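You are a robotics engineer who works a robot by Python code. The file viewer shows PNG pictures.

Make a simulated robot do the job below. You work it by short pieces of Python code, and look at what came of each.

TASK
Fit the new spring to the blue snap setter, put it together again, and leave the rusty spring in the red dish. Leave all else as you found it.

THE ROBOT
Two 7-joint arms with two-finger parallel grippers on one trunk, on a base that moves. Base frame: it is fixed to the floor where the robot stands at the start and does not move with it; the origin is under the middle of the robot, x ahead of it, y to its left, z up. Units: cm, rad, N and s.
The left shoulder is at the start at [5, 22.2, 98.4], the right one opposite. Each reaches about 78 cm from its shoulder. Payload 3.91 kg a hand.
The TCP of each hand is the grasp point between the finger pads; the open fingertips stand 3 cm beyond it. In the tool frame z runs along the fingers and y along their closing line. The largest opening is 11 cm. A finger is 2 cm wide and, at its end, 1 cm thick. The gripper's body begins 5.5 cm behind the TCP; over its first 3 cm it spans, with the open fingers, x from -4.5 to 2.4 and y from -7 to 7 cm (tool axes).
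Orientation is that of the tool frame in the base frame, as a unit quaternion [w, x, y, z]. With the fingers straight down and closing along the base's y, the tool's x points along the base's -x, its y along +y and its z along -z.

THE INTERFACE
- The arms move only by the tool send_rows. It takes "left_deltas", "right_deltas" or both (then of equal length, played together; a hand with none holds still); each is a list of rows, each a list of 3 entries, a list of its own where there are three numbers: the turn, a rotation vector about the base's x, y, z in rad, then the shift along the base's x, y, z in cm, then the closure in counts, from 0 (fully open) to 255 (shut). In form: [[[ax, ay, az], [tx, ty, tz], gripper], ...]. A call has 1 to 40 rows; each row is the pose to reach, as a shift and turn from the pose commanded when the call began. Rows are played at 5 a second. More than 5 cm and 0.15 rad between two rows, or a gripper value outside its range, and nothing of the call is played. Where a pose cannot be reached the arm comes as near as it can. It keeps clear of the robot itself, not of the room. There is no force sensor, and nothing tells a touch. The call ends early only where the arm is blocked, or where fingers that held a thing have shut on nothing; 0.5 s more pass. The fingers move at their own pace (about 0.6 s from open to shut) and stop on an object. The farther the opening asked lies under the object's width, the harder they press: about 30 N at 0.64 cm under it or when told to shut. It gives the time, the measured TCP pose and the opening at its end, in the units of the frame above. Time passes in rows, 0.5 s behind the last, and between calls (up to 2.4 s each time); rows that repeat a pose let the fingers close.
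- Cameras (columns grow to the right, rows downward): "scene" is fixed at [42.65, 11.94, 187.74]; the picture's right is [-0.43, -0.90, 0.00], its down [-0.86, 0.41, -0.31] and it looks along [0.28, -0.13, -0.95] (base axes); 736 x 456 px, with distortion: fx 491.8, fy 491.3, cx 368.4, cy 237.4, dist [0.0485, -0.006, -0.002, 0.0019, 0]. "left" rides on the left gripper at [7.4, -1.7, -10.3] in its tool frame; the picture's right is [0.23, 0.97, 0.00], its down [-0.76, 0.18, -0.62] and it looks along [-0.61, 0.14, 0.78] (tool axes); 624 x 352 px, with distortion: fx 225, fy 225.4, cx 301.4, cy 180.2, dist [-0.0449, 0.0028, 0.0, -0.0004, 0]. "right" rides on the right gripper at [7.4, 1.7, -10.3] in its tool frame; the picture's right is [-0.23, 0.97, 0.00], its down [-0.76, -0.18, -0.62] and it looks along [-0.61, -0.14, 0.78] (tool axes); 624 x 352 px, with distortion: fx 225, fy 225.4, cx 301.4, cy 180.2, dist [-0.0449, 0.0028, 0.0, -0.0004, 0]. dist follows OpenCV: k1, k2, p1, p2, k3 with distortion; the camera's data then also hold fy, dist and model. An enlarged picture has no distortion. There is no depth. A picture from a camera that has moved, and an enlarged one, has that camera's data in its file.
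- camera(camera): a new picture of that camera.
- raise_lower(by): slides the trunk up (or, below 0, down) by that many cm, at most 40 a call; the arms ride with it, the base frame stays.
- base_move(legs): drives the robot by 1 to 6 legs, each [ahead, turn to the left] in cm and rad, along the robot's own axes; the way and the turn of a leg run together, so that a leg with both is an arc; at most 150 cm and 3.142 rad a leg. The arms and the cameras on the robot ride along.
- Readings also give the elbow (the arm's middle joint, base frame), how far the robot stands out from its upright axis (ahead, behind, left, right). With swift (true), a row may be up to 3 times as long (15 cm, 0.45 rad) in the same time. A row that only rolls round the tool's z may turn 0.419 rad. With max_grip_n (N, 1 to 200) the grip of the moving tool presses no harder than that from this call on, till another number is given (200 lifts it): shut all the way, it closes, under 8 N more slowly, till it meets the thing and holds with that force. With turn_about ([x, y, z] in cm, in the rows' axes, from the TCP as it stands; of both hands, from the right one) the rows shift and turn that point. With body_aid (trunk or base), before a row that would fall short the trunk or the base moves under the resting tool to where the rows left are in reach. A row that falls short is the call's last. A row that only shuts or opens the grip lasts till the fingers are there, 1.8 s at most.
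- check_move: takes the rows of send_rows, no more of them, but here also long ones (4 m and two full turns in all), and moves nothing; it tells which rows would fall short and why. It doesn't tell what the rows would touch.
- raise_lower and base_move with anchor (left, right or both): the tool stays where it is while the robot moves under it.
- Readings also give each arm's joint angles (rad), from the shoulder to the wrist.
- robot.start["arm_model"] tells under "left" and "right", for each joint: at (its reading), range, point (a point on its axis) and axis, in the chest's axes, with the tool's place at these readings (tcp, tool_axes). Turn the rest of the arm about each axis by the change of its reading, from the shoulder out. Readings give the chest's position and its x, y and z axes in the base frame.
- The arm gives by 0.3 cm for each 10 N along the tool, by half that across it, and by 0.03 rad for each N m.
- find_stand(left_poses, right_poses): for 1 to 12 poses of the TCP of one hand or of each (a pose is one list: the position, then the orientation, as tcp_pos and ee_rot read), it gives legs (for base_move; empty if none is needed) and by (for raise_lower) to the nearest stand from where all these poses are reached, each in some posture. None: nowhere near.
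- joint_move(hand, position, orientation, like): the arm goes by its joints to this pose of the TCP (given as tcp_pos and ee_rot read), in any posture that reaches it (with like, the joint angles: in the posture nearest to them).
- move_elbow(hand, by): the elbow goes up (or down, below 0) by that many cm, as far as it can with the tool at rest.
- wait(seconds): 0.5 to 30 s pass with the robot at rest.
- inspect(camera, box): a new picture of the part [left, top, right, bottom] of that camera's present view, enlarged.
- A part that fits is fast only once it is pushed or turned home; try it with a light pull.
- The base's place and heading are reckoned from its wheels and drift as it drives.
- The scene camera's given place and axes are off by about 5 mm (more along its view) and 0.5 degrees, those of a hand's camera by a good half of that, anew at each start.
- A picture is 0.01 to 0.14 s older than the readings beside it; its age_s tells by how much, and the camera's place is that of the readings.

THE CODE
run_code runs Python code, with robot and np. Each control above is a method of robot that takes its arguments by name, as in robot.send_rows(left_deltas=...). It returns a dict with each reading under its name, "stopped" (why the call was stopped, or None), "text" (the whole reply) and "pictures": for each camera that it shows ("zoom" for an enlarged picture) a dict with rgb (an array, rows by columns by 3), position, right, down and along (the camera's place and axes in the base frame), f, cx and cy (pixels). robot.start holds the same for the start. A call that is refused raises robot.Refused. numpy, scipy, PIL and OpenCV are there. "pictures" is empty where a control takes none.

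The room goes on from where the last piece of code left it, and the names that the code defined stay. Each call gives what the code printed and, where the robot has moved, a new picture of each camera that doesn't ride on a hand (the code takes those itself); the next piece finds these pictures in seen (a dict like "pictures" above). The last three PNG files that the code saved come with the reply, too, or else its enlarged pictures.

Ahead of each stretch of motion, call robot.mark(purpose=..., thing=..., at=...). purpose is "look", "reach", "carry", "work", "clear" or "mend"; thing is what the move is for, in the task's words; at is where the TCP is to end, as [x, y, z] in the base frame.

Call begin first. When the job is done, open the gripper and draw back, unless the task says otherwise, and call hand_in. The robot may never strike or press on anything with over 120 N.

Request:
begin()

```text
The code runs in /workdir/runs/start0.
time: 0.0
left_tcp_pos: [47.52, 13.47, 112.89]
left_ee_rot: [0.002, 0.0, 1.0, 0.0]
left_opening: 10.98
left_joint angles: [2.346, 0.255, -1.829, 0.873, -0.951, 2.011, -2.482]
left_elbow: [26.21, 27.79, 118.45]
right_tcp_pos: [36.98, -16.3, 111.42]
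right_ee_rot: [0.001, 0.001, 1.0, 0.001]
right_opening: 11.0
right_joint angles: [2.384, 0.604, -1.611, 1.499, -0.89, 2.011, -2.1]
right_elbow: [22.76, -37.5, 117.09]
trunk travel left (down, up): [-22.6, 25.6]
robot x, y, heading: [0.08, 0.12, 0.001]
stands out: [52.3, 29.3, 34.8, 43.8]
chest position: [-0.14, -0.06, 98.45]
chest axes: [[1.0, 0.0, 0.0], [0.0, 1.0, 0.0], [0.0, 0.0, 1.0]]
at 0 s; pictures: scene
```

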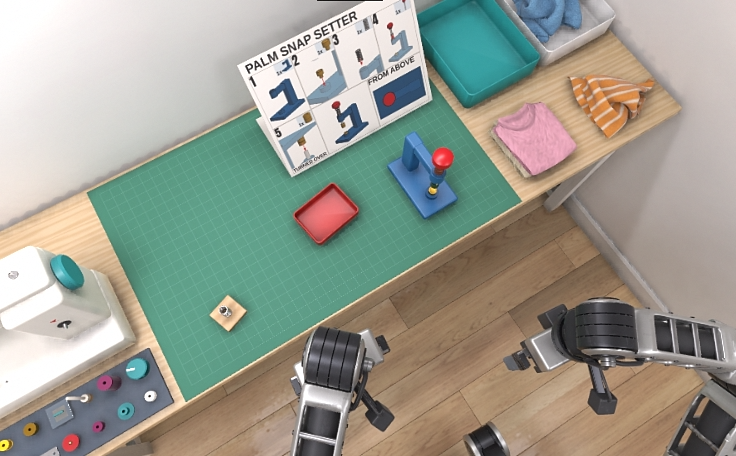

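```python
from PIL import Image
import cv2
def sv(p,name):
    Image.fromarray(np.asarray(p['rgb']).astype('uint8')).save(name)
r=robot.inspect(camera='scene',box=[230,0,450,180]); sv(r['pictures']['zoom'],'a.png'); print(r['text']); print({k:v for k,v in r['pictures']['zoom'].items() if k!='rgb'}, r['pictures']['zoom']['rgb'].shape)
r=robot.inspect(camera='scene',box=[370,120,480,230]); sv(r['pictures']['zoom'],'b.png')
r=robot.inspect(camera='scene',box=[190,280,270,345]); sv(r['pictures']['zoom'],'c.png')
print(robot.start.keys()); print(robot.start['arm_model'])
```

```text
2.56 times; it has an f, cx and cy of its own
{'position': array([ 42.65,  11.94, 187.74]), 'right': array([-0.4308, -0.9025,  0.    ]), 'down': array([-0.8589,  0.41  , -0.3068]), 'along': array([ 0.2769, -0.1322, -0.9518]), 'f': 1260.3, 'cx': 440.5, 'cy': 600.7, 'age_s': 0.094} (454, 736, 3)
dict_keys(['stopped', 'text', 'time', 'left_tcp_pos', 'left_ee_rot', 'left_opening', 'left_joint angles', 'left_elbow', 'right_tcp_pos', 'right_ee_rot', 'right_opening', 'right_joint angles', 'right_elbow', 'trunk travel left (down, up)', 'robot x, y, heading', 'stands out', 'chest position', 'chest axes', 'pictures', 'arm_model'])
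{'left': {'at': [2.3459, 0.25429, -1.82876, 0.87232, -0.9512, 2.00992, -2.48168], 'range': [[-1.15192, 2.96706], [-0.40143, 2.56563], [-2.56563, 2.56563], [0.03491, 2.51327], [-2.86234, 2.86234], [-2.00713, 2.00713], [-3.00197, 3.00197]], 'point': [[5.0, 15.78, 0.0], [5.0, 22.22, 0.0], [11.17, 24.47, 6.05], [26.28, 27.84, 20.13], [33.47, 24.31, 25.11], [47.46, 13.45, 33.46], [47.47, 13.45, 27.96]], 'axis': [[0.0, -1.0, 0.0], [-0.6998, 0.0, 0.7143], [-0.6913, -0.2516, -0.6773], [0.6308, 0.2469, -0.7356], [-0.7144, 0.5548, -0.4264], [0.6129, 0.7902, 0.0013], [-0.0019, -0.0003, 1.0]], 'slides': [False, False, False, False, False, False, False], 'tcp': [47.5, 13.45, 14.46], 'tool_axes': [[-1.0, -0.0003, -0.0019], [-0.0003, 1.0, 0.0003], [0.0019, 0.0003, -1.0]]}, 'right': {'at': [2.38499, 0.60319, -1.61164, 1.49959, -0.89012, 2.00992, -2.10033], 'range': [[-1.15192, 2.96706], [-0.40143, 2.56563], [-2.56563, 2.56563], [0.03491, 2.51327], [-2.86234, 2.86234], [-2.00713, 2.00713], [-3.00197, 3.00197]], 'point': [[5.0, -15.78, 0.0], [5.0, -22.22, 0.0], [10.05, -27.29, 5.35], [22.66, -37.46, 18.59], [27.95, -31.52, 23.65], [36.92, -16.23, 31.99], [36.92, -16.23, 26.49]], 'axis': [[0.0, -1.0, 0.0], [0.7272, 0.0, -0.6865], [0.5653, -0.5673, 0.5988], [-0.7106, 0.0336, 0.7028], [0.4579, 0.7804, 0.4257], [-0.8623, 0.5064, -0.0007], [0.0009, 0.0002, -1.0]], 'slides': [False, False, False, False, False, False, False], 'tcp': [36.94, -16.23, 12.99], 'tool_axes': [[-1.0, 0.0014, -0.0009], [0.0014, 1.0, 0.0002], [0.0009, 0.0002, -1.0]]}}
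at 0 s; pictures: a.png, b.png, c.png
```

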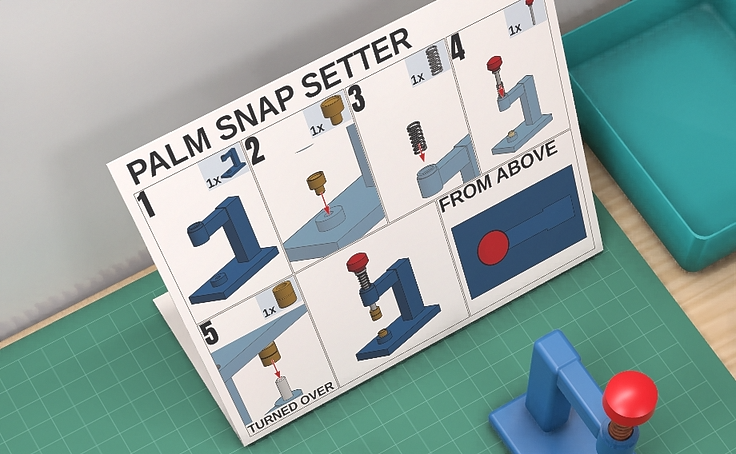

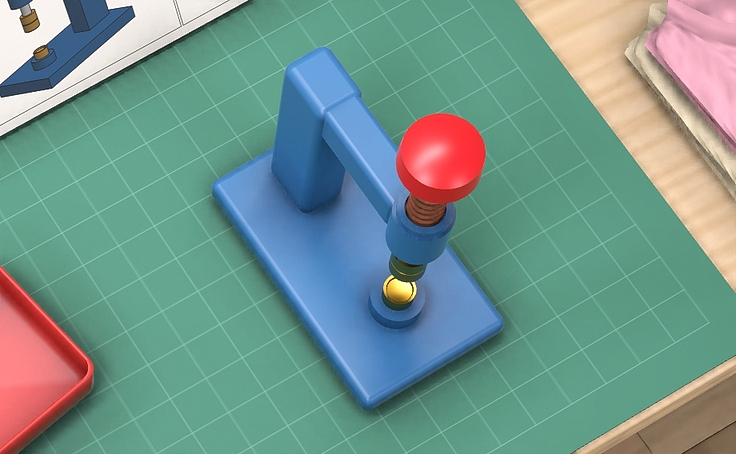

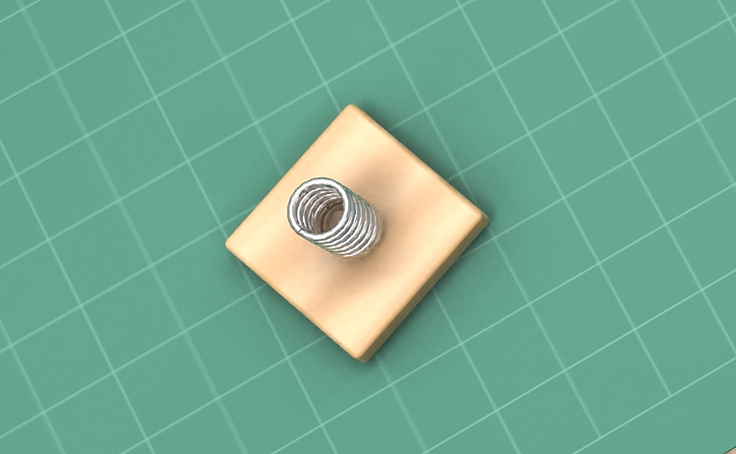

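```python
r=robot.inspect(camera='scene',box=[270,105,350,180]); sv(r['pictures']['zoom'],'a.png')
r=robot.inspect(camera='scene',box=[330,0,430,80]); sv(r['pictures']['zoom'],'b.png')
r=robot.inspect(camera='scene',box=[315,85,385,155]); sv(r['pictures']['zoom'],'c.png')
```

```text
at 0 s; pictures: a.png, b.png, c.png
```

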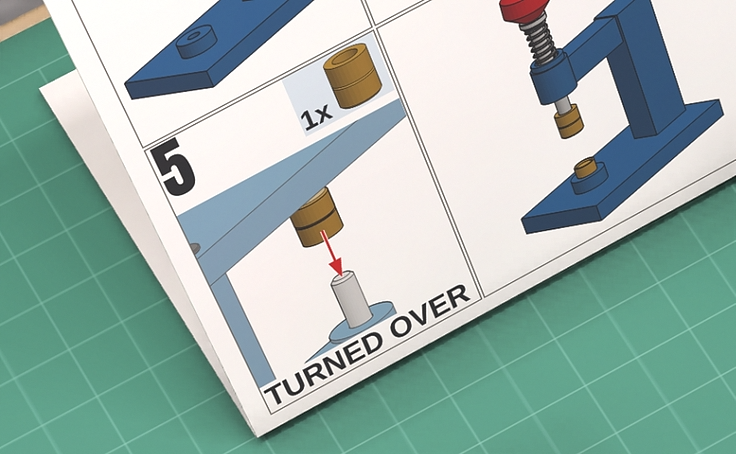

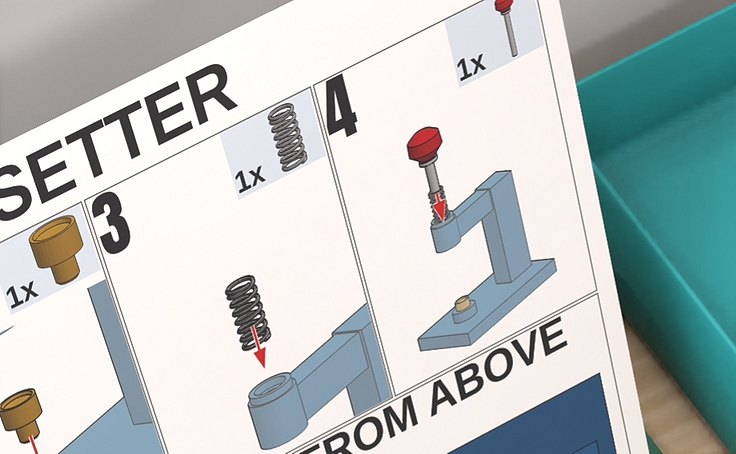

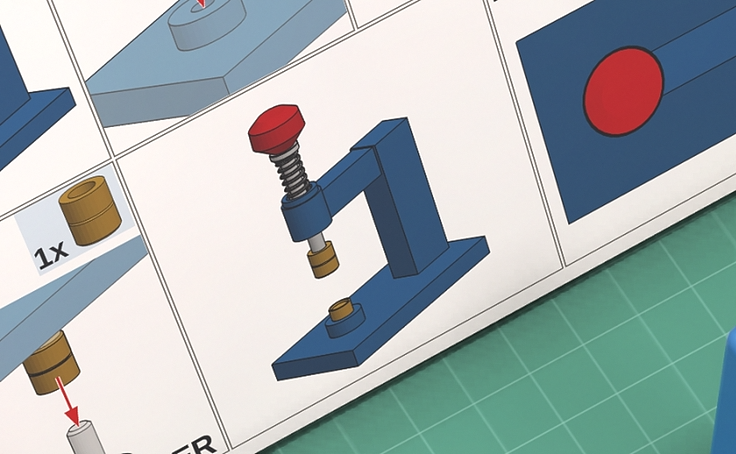

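```python
r=robot.camera(camera='left'); L0=r['pictures']['left']; sv(L0,'a.png'); print({k:v for k,v in L0.items() if k!='rgb'})
r=robot.camera(camera='right'); R0=r['pictures']['right']; sv(R0,'b.png'); print({k:v for k,v in R0.items() if k!='rgb'})
r=robot.inspect(camera='scene',box=[290,30,360,110]); sv(r['pictures']['zoom'],'c.png')
```

```text
{'position': array([ 40.2 ,  11.67, 123.01]), 'right': array([-2.283e-01,  9.736e-01, -8.000e-04]), 'down': array([0.7592, 0.1784, 0.626 ]), 'along': array([ 0.6096,  0.1423, -0.7799]), 'f': 225.0, 'cx': 301.4, 'cy': 180.2, 'fy': 225.4, 'dist': array([-0.0449,  0.0028,  0.    , -0.0004,  0.    ]), 'model': 'radial', 'age_s': 0.087}
{'position': array([ 29.59, -14.45, 121.61]), 'right': array([0.2277, 0.9737, 0.0016]), 'down': array([ 0.7614, -0.1791,  0.6231]), 'along': array([ 0.607 , -0.1406, -0.7821]), 'f': 225.0, 'cx': 301.4, 'cy': 180.2, 'fy': 225.4, 'dist': array([-0.0449,  0.0028,  0.    , -0.0004,  0.    ]), 'model': 'radial', 'age_s': 0.11}
at 0 s; pictures: a.png, b.png, c.png
```

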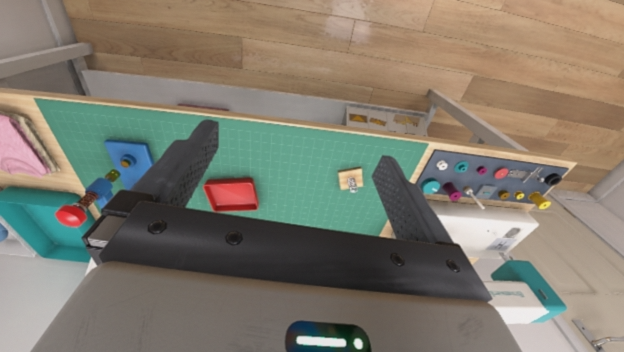

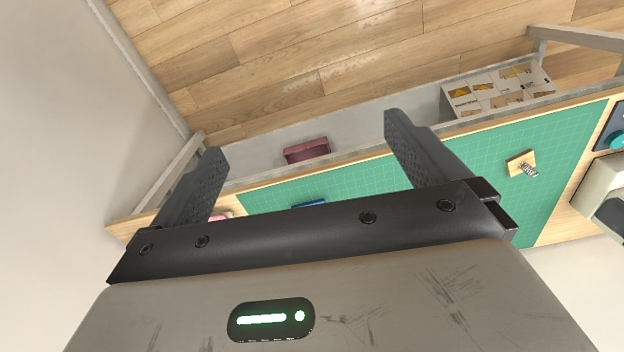

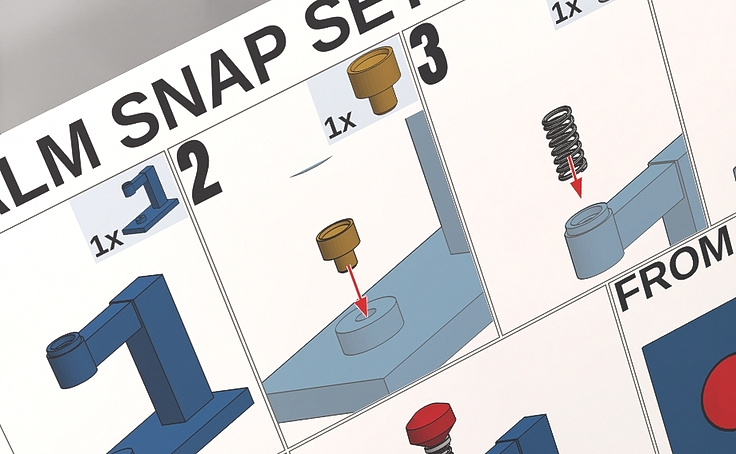

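```python
def zoom(cam,box,name=None):
    r=robot.inspect(camera=cam,box=box); p=r['pictures']['zoom']
    if name: sv(p,name)
    return p
ZL1=zoom('left',[45,125,165,235],'a.png')
ZS1=zoom('scene',[370,120,480,230],'b.png')
ZL2=zoom('left',[320,155,385,205],'c.png')
for p in (ZL1,ZS1,ZL2): print({k:v for k,v in p.items() if k!='rgb'},p['rgb'].shape)
```

```text
{'position': array([ 40.2 ,  11.67, 123.01]), 'right': array([-2.283e-01,  9.736e-01, -8.000e-04]), 'down': array([0.7592, 0.1784, 0.626 ]), 'along': array([ 0.6096,  0.1423, -0.7799]), 'f': 673.7, 'cx': 928.1, 'cy': 175.7, 'age_s': 0.087} (350, 624, 3)
{'position': array([ 42.65,  11.94, 187.74]), 'right': array([-0.4308, -0.9025,  0.    ]), 'down': array([-0.8589,  0.41  , -0.3068]), 'along': array([ 0.2769, -0.1322, -0.9518]), 'f': 2037.0, 'cx': 134.4, 'cy': 484.7, 'age_s': 0.094} (454, 736, 3)
{'position': array([ 40.2 ,  11.67, 123.01]), 'right': array([-2.283e-01,  9.736e-01, -8.000e-04]), 'down': array([0.7592, 0.1784, 0.626 ]), 'along': array([ 0.6096,  0.1423, -0.7799]), 'f': 1565.6, 'cx': -45.6, 'cy': 176.4, 'age_s': 0.087} (350, 624, 3)
at 0 s; pictures: a.png, b.png, c.png
```

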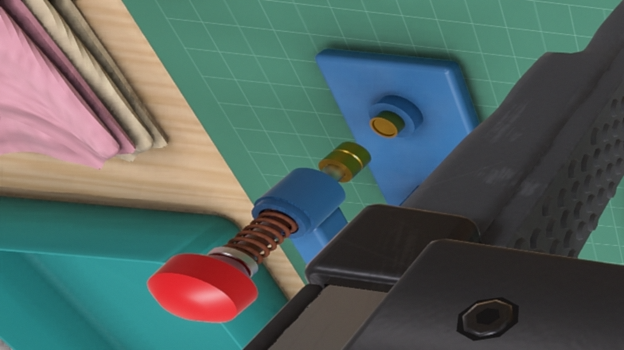

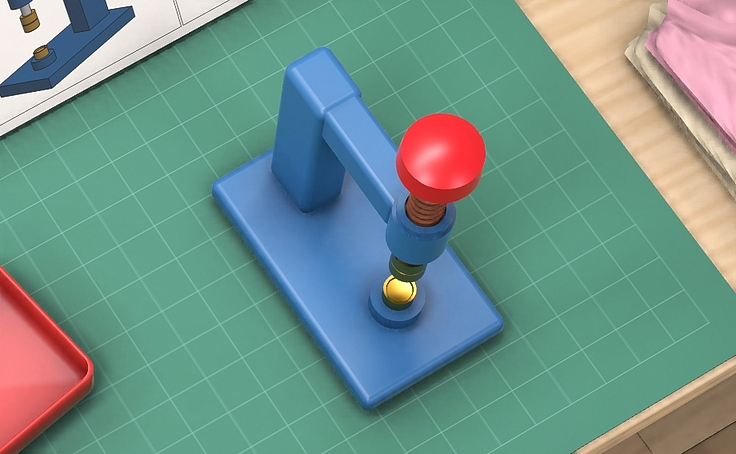

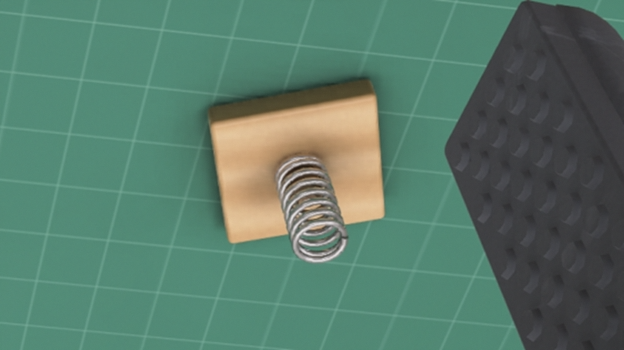

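```python
def ray(p,u,v):
    f=p['f']; fy=p.get('fy',f)
    if 'dist' in p and p.get('dist') is not None:
        K=np.array([[f,0,p['cx']],[0,fy,p['cy']],[0,0,1.]])
        x,y=cv2.undistortPoints(np.array([[[u,v]]],float),K,np.array(p['dist'],float))[0,0]
    else:
        x=(u-p['cx'])/f; y=(v-p['cy'])/fy
    d=np.array(p['along'])+x*np.array(p['right'])+y*np.array(p['down'])
    return np.array(p['position'],float), d/np.linalg.norm(d)
def tri(*obs):
    A=np.zeros((3,3)); b=np.zeros(3); rs=[]
    for p,u,v in obs:
        o,d=ray(p,u,v); M=np.eye(3)-np.outer(d,d); A+=M; b+=M@o; rs.append((o,M))
    X=np.linalg.solve(A,b)
    return X.round(2),[round(float(np.linalg.norm(M@(X-o))),2) for o,M in rs]
def onz(p,u,v,z):
    o,d=ray(p,u,v); return o+d*(z-o[2])/d[2]
def proj(p,X):
    q=np.array(X,float)-p['position']; x=q@p['right']/(q@p['along']); y=q@p['down']/(q@p['along'])
    if p.get('dist') is not None:
        k1,k2,p1,p2,k3=p['dist']; r2=x*x+y*y; s=1+k1*r2+k2*r2*r2
        x,y=x*s+2*p1*x*y+p2*(r2+2*x*x), y*s+p1*(r2+2*y*y)+2*p2*x*y
    return np.array([p['cx']+p['f']*x,p['cy']+p.get('fy',p['f'])*y])
ZS2=zoom('scene',[190,280,270,345])
print('lower die top',tri((ZL1,384,127),(ZS1,399,289)))
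print('knob top',tri((ZL1,196,294),(ZS1,442,152)))
print('base corner near-right',tri((ZL1,318,56),(ZS1,502,322)))
print('base corner near-left',tri((ZL1,455,68),(ZS1,367,403)))
print('spring top',tri((ZL2,319,241),(ZS2,318,208)))
print('block c',tri((ZL2,210,122),(ZS2,484,217)),tri((ZL2,376,95),(ZS2,358,359)),tri((ZL2,384,216),(ZS2,226,245)),tri((ZL2,230,243),(ZS2,350,104)))
ZL3=zoom('left',[90,145,145,195],'a.png')
ZL4=zoom('left',[50,175,115,232],'b.png')
ZS3=zoom('scene',[285,178,365,250],'c.png')
```

```text
lower die top (array([ 77.59, -21.44,  81.36]), [0.09, 0.09])
knob top (array([ 77.72, -21.64,  97.73]), [0.13, 0.13])
base corner near-right (array([ 74.08, -26.61,  78.77]), [0.04, 0.04])
base corner near-left (array([ 73.23, -17.39,  78.2 ]), [0.02, 0.02])
spring top (array([72.27, 32.44, 81.73]), [0.19, 0.19])
block c (array([70.76, 28.44, 77.99]), [0.23, 0.23]) (array([68.27, 33.71, 77.99]), [0.18, 0.18]) (array([73.49, 36.25, 77.93]), [0.19, 0.19]) (array([76.01, 31.03, 78.05]), [0.21, 0.21])
at 0 s; pictures: a.png, b.png, c.png
```

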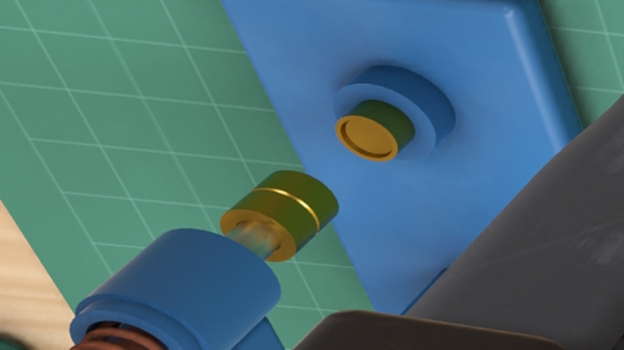

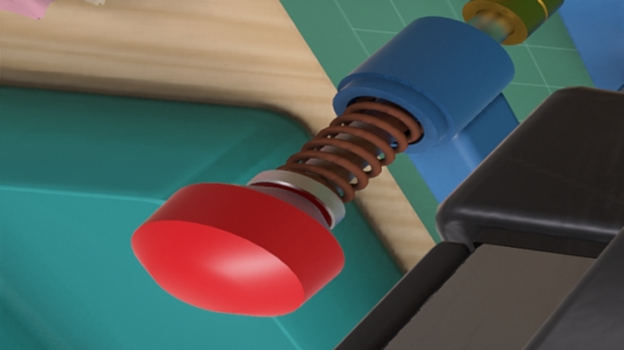

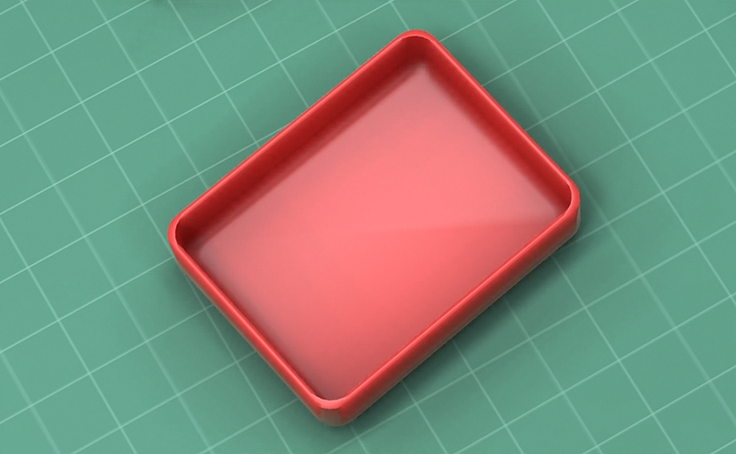

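```python
def onaxis(p,u,v,ax):
    o,d=ray(p,u,v); t=((np.array(ax)-o[:2])@d[:2])/(d[:2]@d[:2]); X=o+t*d
    n=np.array([-d[1],d[0]]); n/=np.linalg.norm(n)
    return round(X[2],2), round(float((X[:2]-ax)@n),2)
AX=np.array([77.63,-21.5])
for nm,p,pts in [('lowdie top',ZL3,[(336,125),(398,151)]),('lowdie bot',ZL3,[(352,108),(414,134)]),('boss top',ZL3,[(335,103),(437,146)]),('boss bot',ZL3,[(455,122)]),
 ('updie bot',ZL3,[(268,177),(338,213)]),('updie top',ZL3,[(221,217),(294,253)]),('rod',ZL3,[(238,226),(279,247)]),('guide bot',ZL3,[(160,237),(277,300)]),('guide top',ZL4,[(342,80),(452,136)]),('lip',ZL4,[(335,95),(432,145)]),('collar',ZL4,[(257,176),(344,218)]),('knob low',ZL4,[(172,195),(342,272)]),('knob up',ZL4,[(135,232),(303,305)]),('spring',ZL4,[(333,121),(397,157)])]:
    print(nm,[onaxis(p,u,v,AX) for u,v in pts])
S0=robot.start['pictures']['scene']
for nm,(u,v) in dict(matNR=(522,202),matNL=(185,401),matFL=(88,192),tableNR=(682,109),tableN=(400,290),cardL=(293,177),cardR=(433,100)).items(): print(nm,onz(S0,u,v,77).round(1))
print('mat corner',tri((S0,522,202),(L0,35,98)),tri((S0,185,401),(L0,428,143)),tri((S0,185,401),(R0,608,99)))
for u,v in [(415,30),(580,195),(332,412),(168,236)]: print('dish',onz(ZS3,u,v,79.2).round(1))
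for u,v in [(212,187),(367,405),(504,322)]: print('base',onz(ZS1,u,v,78.6).round(1))
ZL5=zoom('left',[195,168,268,220],'a.png')
ZR1=zoom('right',[490,135,560,190],'b.png')
ZS4=zoom('scene',[395,135,470,215],'c.png')
```

```text
lowdie top [(np.float64(81.64), -0.93), (np.float64(81.1), 0.82)]
lowdie bot [(np.float64(80.72), -0.99), (np.float64(80.14), 0.77)]
boss top [(np.float64(80.96), -1.41), (np.float64(80.03), 1.5)]
boss bot [(np.float64(78.72), 1.36)]
updie bot [(np.float64(84.71), -1.07), (np.float64(84.42), 0.93)]
updie top [(np.float64(86.77), -1.08), (np.float64(86.48), 0.9)]
rod [(np.float64(86.71), -0.62), (np.float64(86.58), 0.51)]
guide bot [(np.float64(88.4), -1.7), (np.float64(88.17), 1.5)]
guide top [(np.float64(91.35), -1.73), (np.float64(91.14), 1.52)]
lip [(np.float64(91.89), -1.54), (np.float64(91.75), 1.3)]
collar [(np.float64(95.27), -1.26), (np.float64(95.18), 1.09)]
knob low [(np.float64(96.89), -2.26), (np.float64(96.68), 2.08)]
knob up [(np.float64(98.21), -2.14), (np.float64(98.02), 1.98)]
spring [(np.float64(92.65), -1.04), (np.float64(92.67), 0.87)]
matNR [ 67.  -40.6  77. ]
matNL [58.7 47.4 77. ]
matFL [114.2  52.6  77. ]
tableNR [ 71.5 -89.2  77. ]
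tableN [60.3 -4.5 77. ]
cardL [96.9  6.6 77. ]
cardR [101.3 -34.5  77. ]
mat corner (array([ 67.03, -40.46,  77.26]), [0.09, 0.09]) (array([59.07, 47.92, 75.16]), [0.15, 0.15]) (array([58.71, 47.93, 75.62]), [0.18, 0.18])
dish [90.4 -1.3 79.2]
dish [81.6 -4.1 79.2]
dish [77.8  7.7 79.2]
dish [86.7 10.5 79.2]
base [ 89.1 -15.3  78.6]
base [ 73.  -17.2  78.6]
base [ 74.1 -26.7  78.6]
at 0 s; pictures: a.png, b.png, c.png
```

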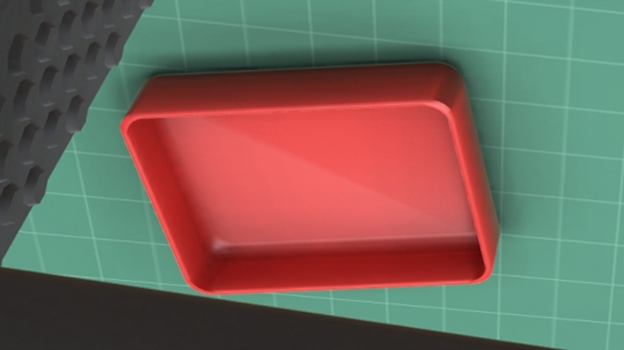

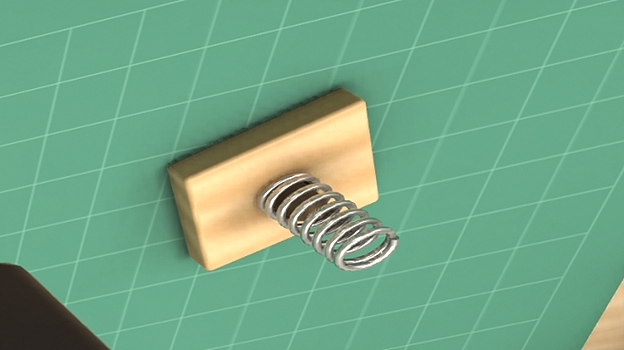

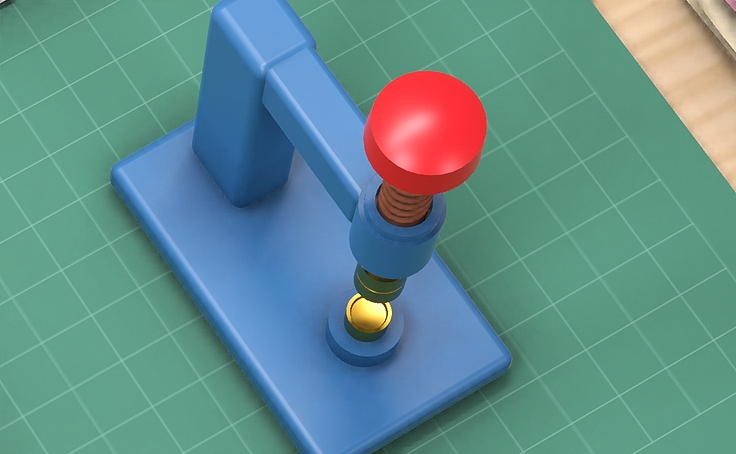

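```python
from scipy.spatial.transform import Rotation as Rot
from PIL import ImageDraw
def Rq(q): return Rot.from_quat([q[1],q[2],q[3],q[0]]).as_matrix()
def qR(R):
    q=Rot.from_matrix(R).as_quat(); return [float(q[3]),float(q[0]),float(q[1]),float(q[2])]
st=robot.start
def over(p,pts,name=None,col=(255,255,0),lines=()):
    im=Image.fromarray(np.asarray(p['rgb']).astype('uint8')); d=ImageDraw.Draw(im)
    for X in pts:
        u,v=proj(p,X); d.ellipse([u-2,v-2,u+2,v+2],outline=col)
    for Ls in lines:
        d.line([tuple(proj(p,X)) for X in Ls],fill=col)
    if name: im.save(name)
    return im
def fing(st,h):
    P=np.array(st[h+'_tcp_pos']); R=Rq(st[h+'_ee_rot']); o=st[h+'_opening']/2
    return [[P+R@np.array([x,s*o,z]) for x,z in [(1,-3),(1,3),(-1,3),(-1,-3)]] for s in (-1,1)]
def cat(ims,name,cols=2):
    w=max(i.size[0] for i in ims); h=max(i.size[1] for i in ims); n=len(ims); rows=(n+cols-1)//cols
    o=Image.new('RGB',(w*cols,h*rows))
    for k,i in enumerate(ims): o.paste(i,((k%cols)*w,(k//cols)*h))
    o.save(name)
FL=[zoom('left',[110,110,250,215]),zoom('left',[350,145,490,250])]
FR=[zoom('right',[120,135,260,240]),zoom('right',[350,95,490,200])]
cat([over(p,[],lines=fing(st,'left')) for p in FL],'a.png')
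cat([over(p,[],lines=fing(st,'right')) for p in FR],'b.png')
print(onz(S0,487,440,8))
print(robot.camera(camera='left').keys())
```

```text
[ 13.1302171  -18.04947512   8.        ]
dict_keys(['stopped', 'text', 'taken', 'pictures'])
at 0 s; pictures: a.png, b.png
```

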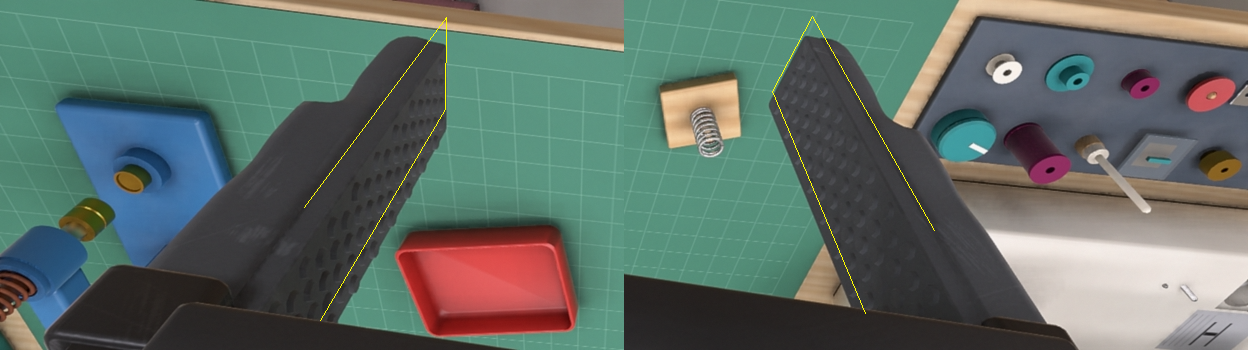

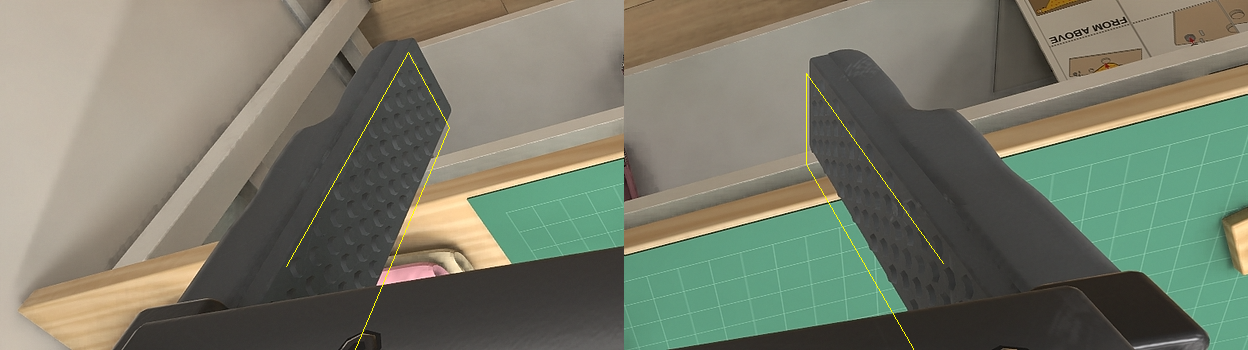

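```python
from scipy.optimize import least_squares
AM=robot.start['arm_model']
def fk(h,q,full=False):
    m=AM[h]; R=np.eye(3); t=np.zeros(3); pts=[]
    for i in range(7):
        a=np.array(m['axis'][i]); p=np.array(m['point'][i]); pts.append(R@p+t)
        Ri=Rot.from_rotvec(a/np.linalg.norm(a)*(q[i]-m['at'][i])).as_matrix()
        t=R@(p-Ri@p)+t; R=R@Ri
    P=R@np.array(m['tcp'])+t; T=R@np.array(m['tool_axes']).T
    return (P,T,pts) if full else (P,T)
def ori(psi,th):
    psi=np.radians(psi); th=np.radians(th)
    z=np.array([np.cos(psi)*np.cos(th),np.sin(psi)*np.cos(th),-np.sin(th)]); x=np.array([np.cos(psi)*np.sin(th),np.sin(psi)*np.sin(th),np.cos(th)])
    return np.stack([x,np.cross(z,x),z],1)
def Rz(a): return Rot.from_rotvec([0,0,a]).as_matrix()
def ik(h,P,R,chest,head,q0,w=0.3):
    Rc=Rz(head); Pc=Rc.T@(np.array(P)-chest); Rt=Rc.T@R; rg=np.array(AM[h]['range']); mid=rg.mean(1); hw=(rg[:,1]-rg[:,0])/2
    def f(q):
        p,T=fk(h,q); return np.r_[(p-Pc)*3,60*Rot.from_matrix(T@Rt.T).as_rotvec(),w*((q-mid)/hw)**2]
    s=least_squares(f,np.clip(q0,rg[:,0]+1e-3,rg[:,1]-1e-3),bounds=(rg[:,0],rg[:,1]))
    p,T,pts=fk(h,s.x,True)
    return s.x.round(2),round(float(np.linalg.norm(s.fun[:6])),2),(Rc@pts[3]+chest).round(0)
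def tcp(G,R,d=2.0): return np.array(G,float)-d*R[:,2]
G=dict(die=[77.6,-21.5,85.6],dielow=[77.6,-21.5,82.4],old=[77.6,-21.5,94],dish=[84,3,80],new=[72.3,32.4,80.5])
for chest,head in [((22,0,108),0),((22,-2,108),-0.15),((26,-2,108),-0.15)]:
    print(chest,head)
    for nm,psi,th in [('die',-50,25),('dielow',-50,25),('old',-50,35),('dish',-35,35),('new',-20,35),('new',-50,35)]:
        R=ori(psi,th); print(' L',nm,ik('left',tcp(G[nm],R),R,np.array(chest,float),head,[0.6,0.5,-0.5,1.2,0,0.3,0]))
    for g in ([77.6,-21.5,97.5],[77.6,-21.5,109.5],[72,-33,109.5]):
        R=ori(45,25); print(' R',g,ik('right',tcp(g,R),R,np.array(chest,float),head,[0.6,0.5,-0.5,1.2,0,0.3,0]))
zoom('right',[435,55,560,125],'a.png');
zoom('scene',[380,300,736,456],'b.png');
```

```text
(22, 0, 108) 0
 L die (array([ 1.34, -0.02, -1.73,  1.24,  0.4 , -0.46, -2.  ]), 0.0, array([ 56.,  20., 101.]))
 L dielow (array([ 1.27, -0.04, -1.73,  1.17,  0.3 , -0.42, -1.96]), 0.0, array([55., 19., 99.]))
 L old (array([ 1.51, -0.05, -1.56,  1.24, -2.15,  0.72,  0.66]), 0.0, array([ 57.,  19., 106.]))
 L dish (array([ 0.95,  0.46, -1.17,  1.44, -2.46,  0.67,  0.42]), 0.0, array([50., 34., 93.]))
 L new (array([ 0.01,  1.09, -0.23,  1.93, -2.19,  0.6 ,  0.13]), 0.0, array([29., 48., 94.]))
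 L new (array([ 0.52,  1.25, -0.77,  1.57, -0.99,  0.7 , -1.14]), 0.0, array([34., 50., 99.]))
 R [77.6, -21.5, 97.5] (array([ 1.05,  1.16, -0.97,  1.81, -1.41,  0.63, -0.36]), 0.0, array([ 39., -49., 102.]))
 R [77.6, -21.5, 109.5] (array([ 1.41,  1.12, -1.02,  1.75, -1.35,  0.87, -0.21]), 0.0, array([ 41., -48., 107.]))
 R [72, -33, 109.5] (array([ 1.14,  1.44, -0.74,  1.73, -0.99,  0.98, -0.58]), 0.0, array([ 32., -52., 107.]))
(22, -2, 108) -0.15
 L die (array([ 1.31,  0.26, -1.67,  1.49,  0.29, -0.57, -1.93]), 0.0, array([ 59.,  21., 100.]))
 L dielow (array([ 0.82,  0.16, -1.08,  1.43, -2.81,  0.65,  0.49]), 0.0, array([53., 19., 88.]))
 L old (array([ 1.46,  0.23, -1.49,  1.5 , -2.29,  0.83,  0.77]), 0.0, array([ 60.,  20., 105.]))
 L dish (array([ 0.74,  0.67, -0.92,  1.62, -2.5 ,  0.73,  0.38]), 0.0, array([50., 34., 91.]))
 L new (array([ 0.12,  1.69, -0.79,  1.97, -0.37, -0.17, -1.24]), 0.0, array([ 36.,  48., 110.]))
 L new (array([ 0.3 ,  1.57, -0.82,  1.61, -0.35,  0.58, -1.62]), 0.0, array([ 36.,  48., 107.]))
 R [77.6, -21.5, 97.5] (array([ 1.2 ,  0.88, -1.12,  1.69, -1.49,  0.65, -0.32]), 0.0, array([ 39., -49., 101.]))
 R [77.6, -21.5, 109.5] (array([ 1.5 ,  0.85, -1.13,  1.63, -1.39,  0.84, -0.21]), 0.0, array([ 41., -49., 107.]))
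 R [72, -33, 109.5] (array([ 1.39,  1.16, -0.98,  1.66, -1.1 ,  0.97, -0.51]), 0.0, array([ 33., -53., 107.]))
(26, -2, 108) -0.15
 L die (array([ 1.26,  0.28, -1.64,  1.64,  0.21, -0.71, -1.9 ]), 0.0, array([63., 21., 99.]))
 L dielow (array([ 1.17,  0.27, -1.64,  1.59,  0.12, -0.66, -1.89]), 0.0, array([62., 21., 97.]))
 L old (array([ 1.45,  0.25, -1.5 ,  1.66, -2.38,  0.92,  0.9 ]), 0.0, array([ 64.,  20., 105.]))
 L dish (array([ 0.59,  0.69, -0.8 ,  1.8 , -2.6 ,  0.82,  0.42]), 0.0, array([51., 35., 89.]))
 L new (array([ 0.28,  1.79, -1.06,  2.09, -0.8 , -0.26, -0.83]), 0.0, array([ 38.,  48., 113.]))
 L new (array([ 0.48,  1.7 , -1.13,  1.74, -0.1 ,  0.52, -1.85]), 0.0, array([ 39.,  49., 110.]))
 R [77.6, -21.5, 97.5] (array([ 1.13,  0.98, -1.06,  1.87, -1.57,  0.64, -0.21]), 0.0, array([ 41., -51., 101.]))
 R [77.6, -21.5, 109.5] (array([ 1.47,  0.95, -1.09,  1.81, -1.43,  0.84, -0.11]), 0.0, array([ 43., -50., 107.]))
 R [72, -33, 109.5] (array([ 1.3 ,  1.28, -0.9 ,  1.82, -1.07,  0.95, -0.48]), 0.0, array([ 33., -54., 107.]))
at 0 s; pictures: a.png, b.png
```

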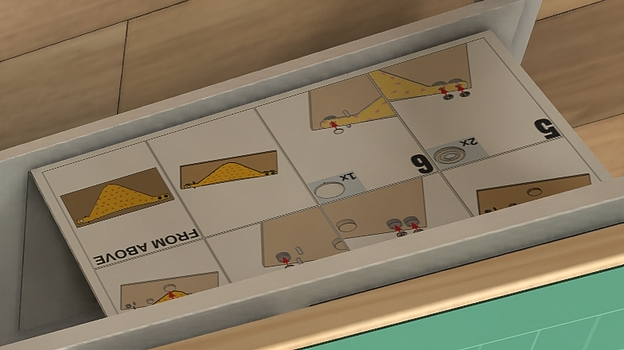

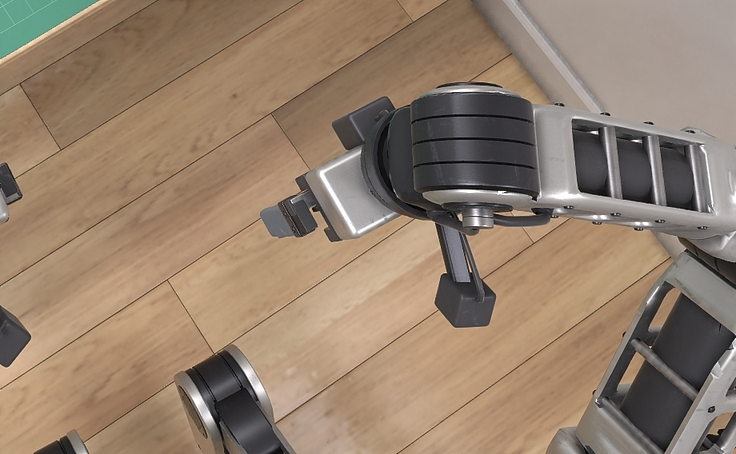

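```python
robot.mark(purpose='reach',thing='blue snap setter',at=[70,-15,89])
r=robot.base_move(legs=[[22,-0.12]]); print(r['text'])
r=robot.raise_lower(by=9); print(r['text']); st=r
L1=robot.camera(camera='left')['pictures']['left']; R1=robot.camera(camera='right')['pictures']['right']; st1=r
cat([over(L1,[]),over(R1,[])],'a.png')
```

```text
time: 1.9
left_tcp_pos: [70.6, 6.63, 112.82]
left_ee_rot: [0.001, 0.058, 0.998, -0.001]
left_opening: 10.98
left_joint angles: [2.346, 0.255, -1.829, 0.873, -0.951, 2.011, -2.482]
left_elbow: [51.34, 23.25, 118.4]
right_tcp_pos: [56.66, -21.43, 111.47]
right_ee_rot: [0.0, 0.06, 0.998, 0.0]
right_opening: 11.0
right_joint angles: [2.386, 0.602, -1.611, 1.499, -0.89, 2.011, -2.1]
right_elbow: [39.6, -41.35, 117.04]
trunk travel left (down, up): [-22.6, 25.6]
robot x, y, heading: [21.84, -1.06, -0.122]
stands out: [52.3, 29.3, 34.8, 43.8]
chest position: [21.81, -1.15, 98.51]
chest axes: [[0.9931, -0.117, -0.0001], [0.117, 0.9931, -0.0001], [0.0001, 0.0, 1.0]]
time: 3.6
left_tcp_pos: [70.69, 6.67, 121.75]
left_ee_rot: [0.001, 0.058, 0.998, -0.001]
left_opening: 10.98
left_joint angles: [2.346, 0.257, -1.827, 0.876, -0.951, 2.009, -2.48]
left_elbow: [51.26, 23.57, 127.52]
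right_tcp_pos: [56.72, -21.63, 120.22]
right_ee_rot: [0.0, 0.06, 0.998, 0.0]
right_opening: 11.0
right_joint angles: [2.382, 0.604, -1.611, 1.501, -0.892, 2.009, -2.1]
right_elbow: [39.79, -41.14, 125.6]
trunk travel left (down, up): [-31.6, 16.6]
robot x, y, heading: [21.75, -0.87, -0.121]
stands out: [52.3, 29.3, 34.9, 43.8]
chest position: [22.0, -1.13, 107.43]
chest axes: [[0.9931, -0.1172, -0.0001], [0.1172, 0.9931, 0.0], [0.0001, -0.0001, 1.0]]
at 4 s; pictures: scene, a.png
```

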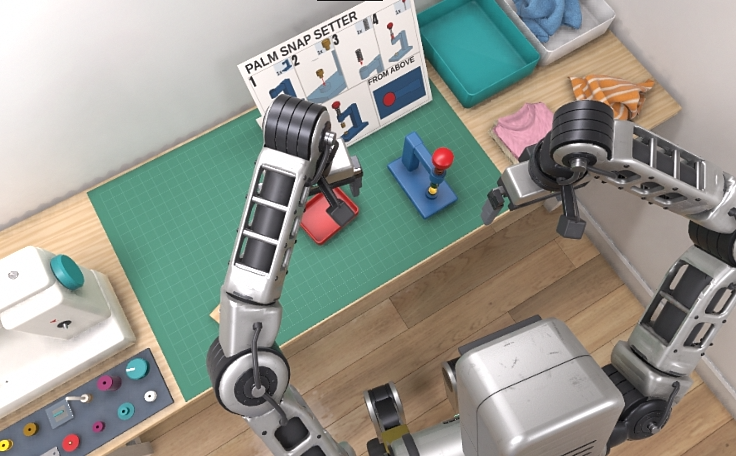

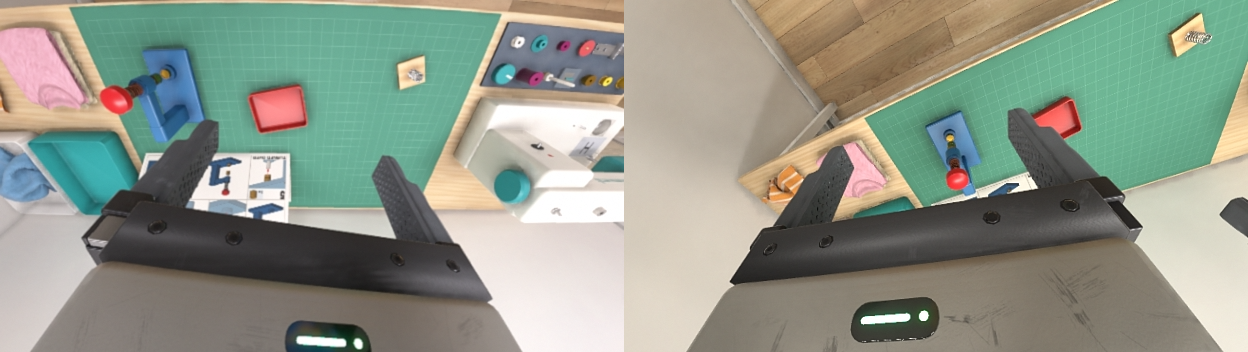

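```python
L1a=zoom('left',[95,40,210,145]); R1a=zoom('right',[290,105,375,195]); L1b=zoom('left',[385,50,440,95]); R1b=zoom('right',[540,8,600,62])
L1c=zoom('left',[240,78,315,140]); L1d=zoom('left',[95,55,185,120])
cat([over(L1a,[]),over(R1a,[])],'a.png');cat([over(L1b,[]),over(R1b,[])],'b.png');cat([over(L1c,[]),over(L1d,[])],'c.png')
```

```text
at 4 s; pictures: a.png, b.png, c.png
```

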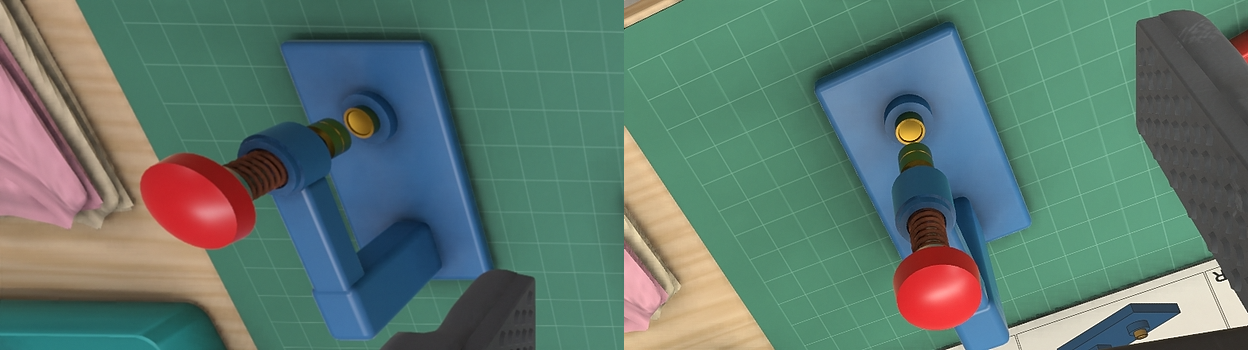

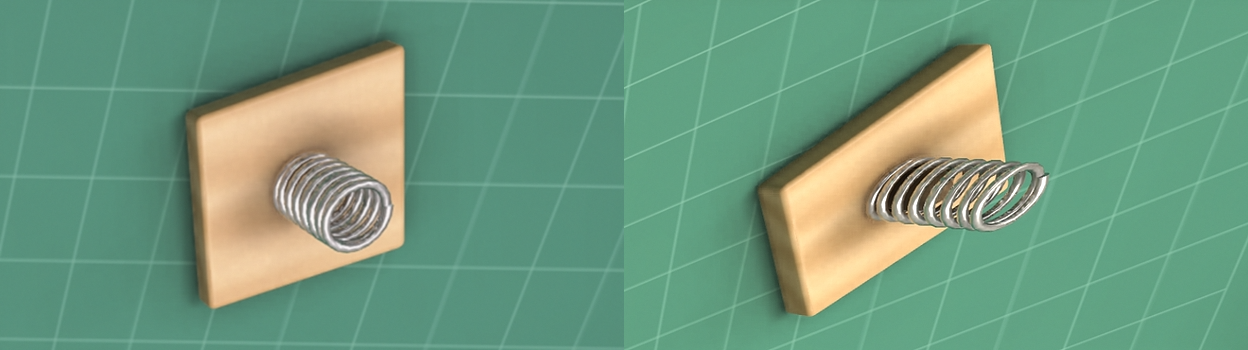

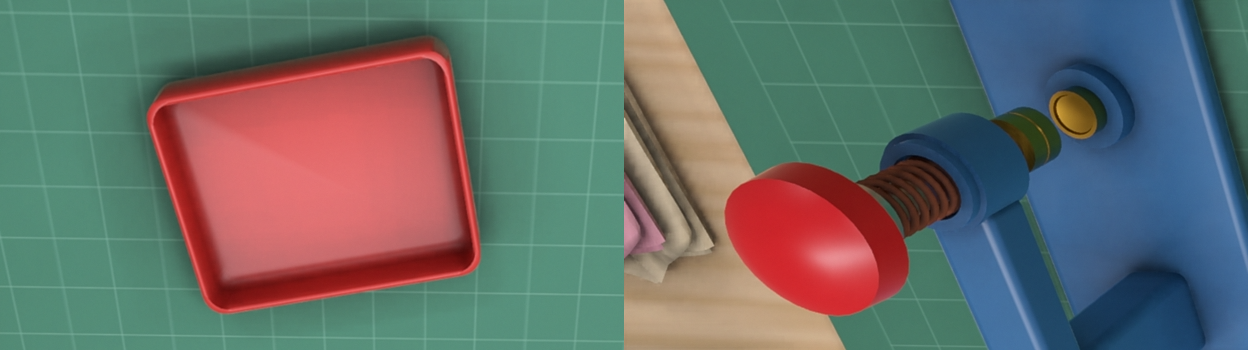

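```python
print('lower die',tri((L1a,358,123),(R1a,910-624,131)),tri((L1a,358,123),(ZS1,399,289)),tri((R1a,910-624,131),(ZS1,399,289)))
print('knob',tri((L1d,802-624,247),(R1a,938-624,298)))
print('spring',tri((L1b,358,216),(R1b,1010-624,197)),tri((L1b,358,216),(ZS2,318,208)))
print(FL[0]['f'],FL[1]['f'],FR[0]['f'],FR[1]['f'])
CH=np.array(st['chest position']); HD=-0.1175
cmd={h:dict(P=np.array(st[h+'_tcp_pos'],float),R=Rq(st[h+'_ee_rot']),g=0.) for h in ('left','right')}
def cnt(o): return float(np.clip(255*(1-o/11),0,255))
RL=ori(-65,22); RR=ori(35,25)
PL=tcp([77.63,-21.5,85.6],RL,8); PR=tcp([77.63,-21.5,97.45],RR,9)
qL=ik('left',PL,RL,CH,HD,[1.2,0.3,-1.3,1.45,-2.2,0.65,0.5]); qRr=ik('right',PR,RR,CH,HD,[1.2,0.9,-1.1,1.7,-1.5,0.65,-0.3]); print(PL,qL,PR,qRr)
def ease(n):
    t=np.arange(1,n+1)/n; a=0.25
    v=1/(1-a)
    return np.where(t<a,v*t*t/(2*a),np.where(t>1-a,1-v*(1-t)**2/(2*a),v*(t-a/2)))
def jpath(h,q1,P1,R1_,g1,n):
    q0=np.array(st[h+'_joint angles']); out=[]; c=cmd[h]
    E0=Rot.from_matrix(c['R']@(Rz(HD)@fk(h,q0)[1]).T).as_rotvec(); E1=Rot.from_matrix(R1_@(Rz(HD)@fk(h,q1)[1]).T).as_rotvec()
    for s in ease(n):
        T=Rot.from_rotvec(E0*(1-s)+E1*s).as_matrix()@Rot.from_matrix(Rz(HD)@fk(h,q0+(q1-q0)*s)[1]).as_matrix()
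        out.append((c['P']+(P1-c['P'])*s,T,c['g']+(g1-c['g'])*s))
    return out
def rows(h,path):
    c=cmd[h]
    return [[[float(x) for x in Rot.from_matrix(R@c['R'].T).as_rotvec()],[float(x) for x in (P-c['P'])],int(round(g))] for P,R,g in path]
pl=jpath('left',qL[0],PL,RL,cnt(4.5),28); pr=jpath('right',qRr[0],PR,RR,cnt(7),28)
for p in (pl,pr):
    print(max(np.linalg.norm(Rot.from_matrix(a[1]@b[1].T).as_rotvec()) for a,b in zip(p[1:],p[:-1])))
    for P,R,g in p[::4]: print(P.round(1),R[:,2].round(2),R[:,0].round(2))
print(robot.check_move(left_deltas=rows('left',pl),right_deltas=rows('right',pr))['text'])
```

```text
lower die (array([ 77.97, -22.52,  79.52]), [0.55, 0.55]) (array([ 77.27, -20.88,  83.08]), [0.17, 0.17]) (array([ 78.89, -22.56,  77.1 ]), [0.2, 0.2])
knob (array([ 78.02, -22.6 ,  96.72]), [0.41, 0.41])
spring (array([72.33, 32.56, 81.22]), [0.32, 0.32]) (array([72.73, 32.96, 80.08]), [0.1, 0.1])
725.1 724.4 728.3 723.3
[ 74.49524137 -14.77748842  88.59685275] (array([ 0.95,  0.37, -1.12,  1.6 , -2.19,  0.56,  0.05]), 0.0, array([54., 27., 92.])) [ 70.94836511 -26.17853112 101.25356436] (array([ 1.11,  1.16, -0.95,  2.01, -1.73,  0.68,  0.08]), 0.0, array([ 34., -52., 103.]))
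0.13771818415659737
[ 70.7   6.6 121.6] [ 0. -0. -1.] [-0.99  0.11 -0.  ]
[ 71.    4.8 118.9] [ 0.04 -0.02 -1.  ] [-1.   -0.06 -0.04]
[ 71.7   1.1 113.1] [ 0.13 -0.11 -0.99] [-0.91 -0.4  -0.07]
[ 72.4  -3.  106.8] [ 0.21 -0.29 -0.93] [-0.72 -0.7   0.05]
[ 73.1  -7.1 100.4] [ 0.28 -0.51 -0.82] [-0.44 -0.82  0.36]
[ 73.9 -11.2  94.1] [ 0.34 -0.71 -0.61] [-0.12 -0.68  0.72]
[ 74.4 -14.1  89.6] [ 0.38 -0.82 -0.42] [ 0.11 -0.41  0.9 ]
0.1304242994522367
[ 56.8 -21.6 120.2] [ 0.  0. -1.] [-0.99  0.13 -0.  ]
[ 57.9 -22.  118.6] [ 0.05  0.09 -0.99] [-0.95  0.3  -0.02]
[ 60.4 -22.8 115.3] [ 0.16  0.28 -0.95] [-0.76  0.65  0.06]
[ 63.2 -23.7 111.6] [ 0.31  0.43 -0.85] [-0.42  0.86  0.29]
[ 65.9 -24.6 108. ] [ 0.48  0.51 -0.71] [-0.05  0.82  0.56]
[ 68.6 -25.4 104.4] [ 0.63  0.53 -0.56] [0.23 0.56 0.79]
[ 70.5 -26.  101.8] [ 0.73  0.52 -0.45] [0.33 0.3  0.89]
every row is in reach
at 4 s; pictures: scene
```

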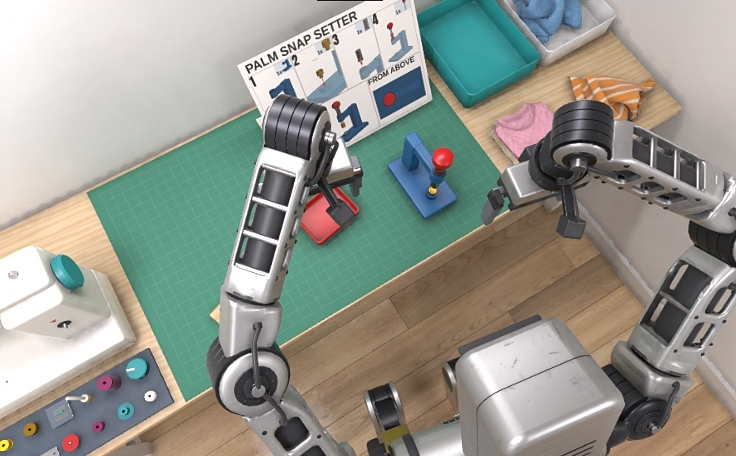

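```python
def bright(p,g=0.6):
    q=dict(p); q['rgb']=(255*(np.asarray(p['rgb'])/255.)**g).astype('uint8'); return q
FL=[zoom('left',[185,113,245,153]),zoom('left',[355,148,415,188])]
FR=[zoom('right',[185,138,245,178]),zoom('right',[360,102,420,142])]
cat([over(bright(p),[],lines=fing(st,'left')) for p in FL]+[over(bright(p),[],lines=fing(st,'right')) for p in FR],'a.png')
SL=[zoom('left',[130,205,260,260]),zoom('left',[365,235,495,290])]
SR=[zoom('right',[115,220,245,275]),zoom('right',[345,185,475,240])]
cat([over(bright(p),[]) for p in SL+SR],'b.png')
```

```text
at 4 s; pictures: a.png, b.png
```

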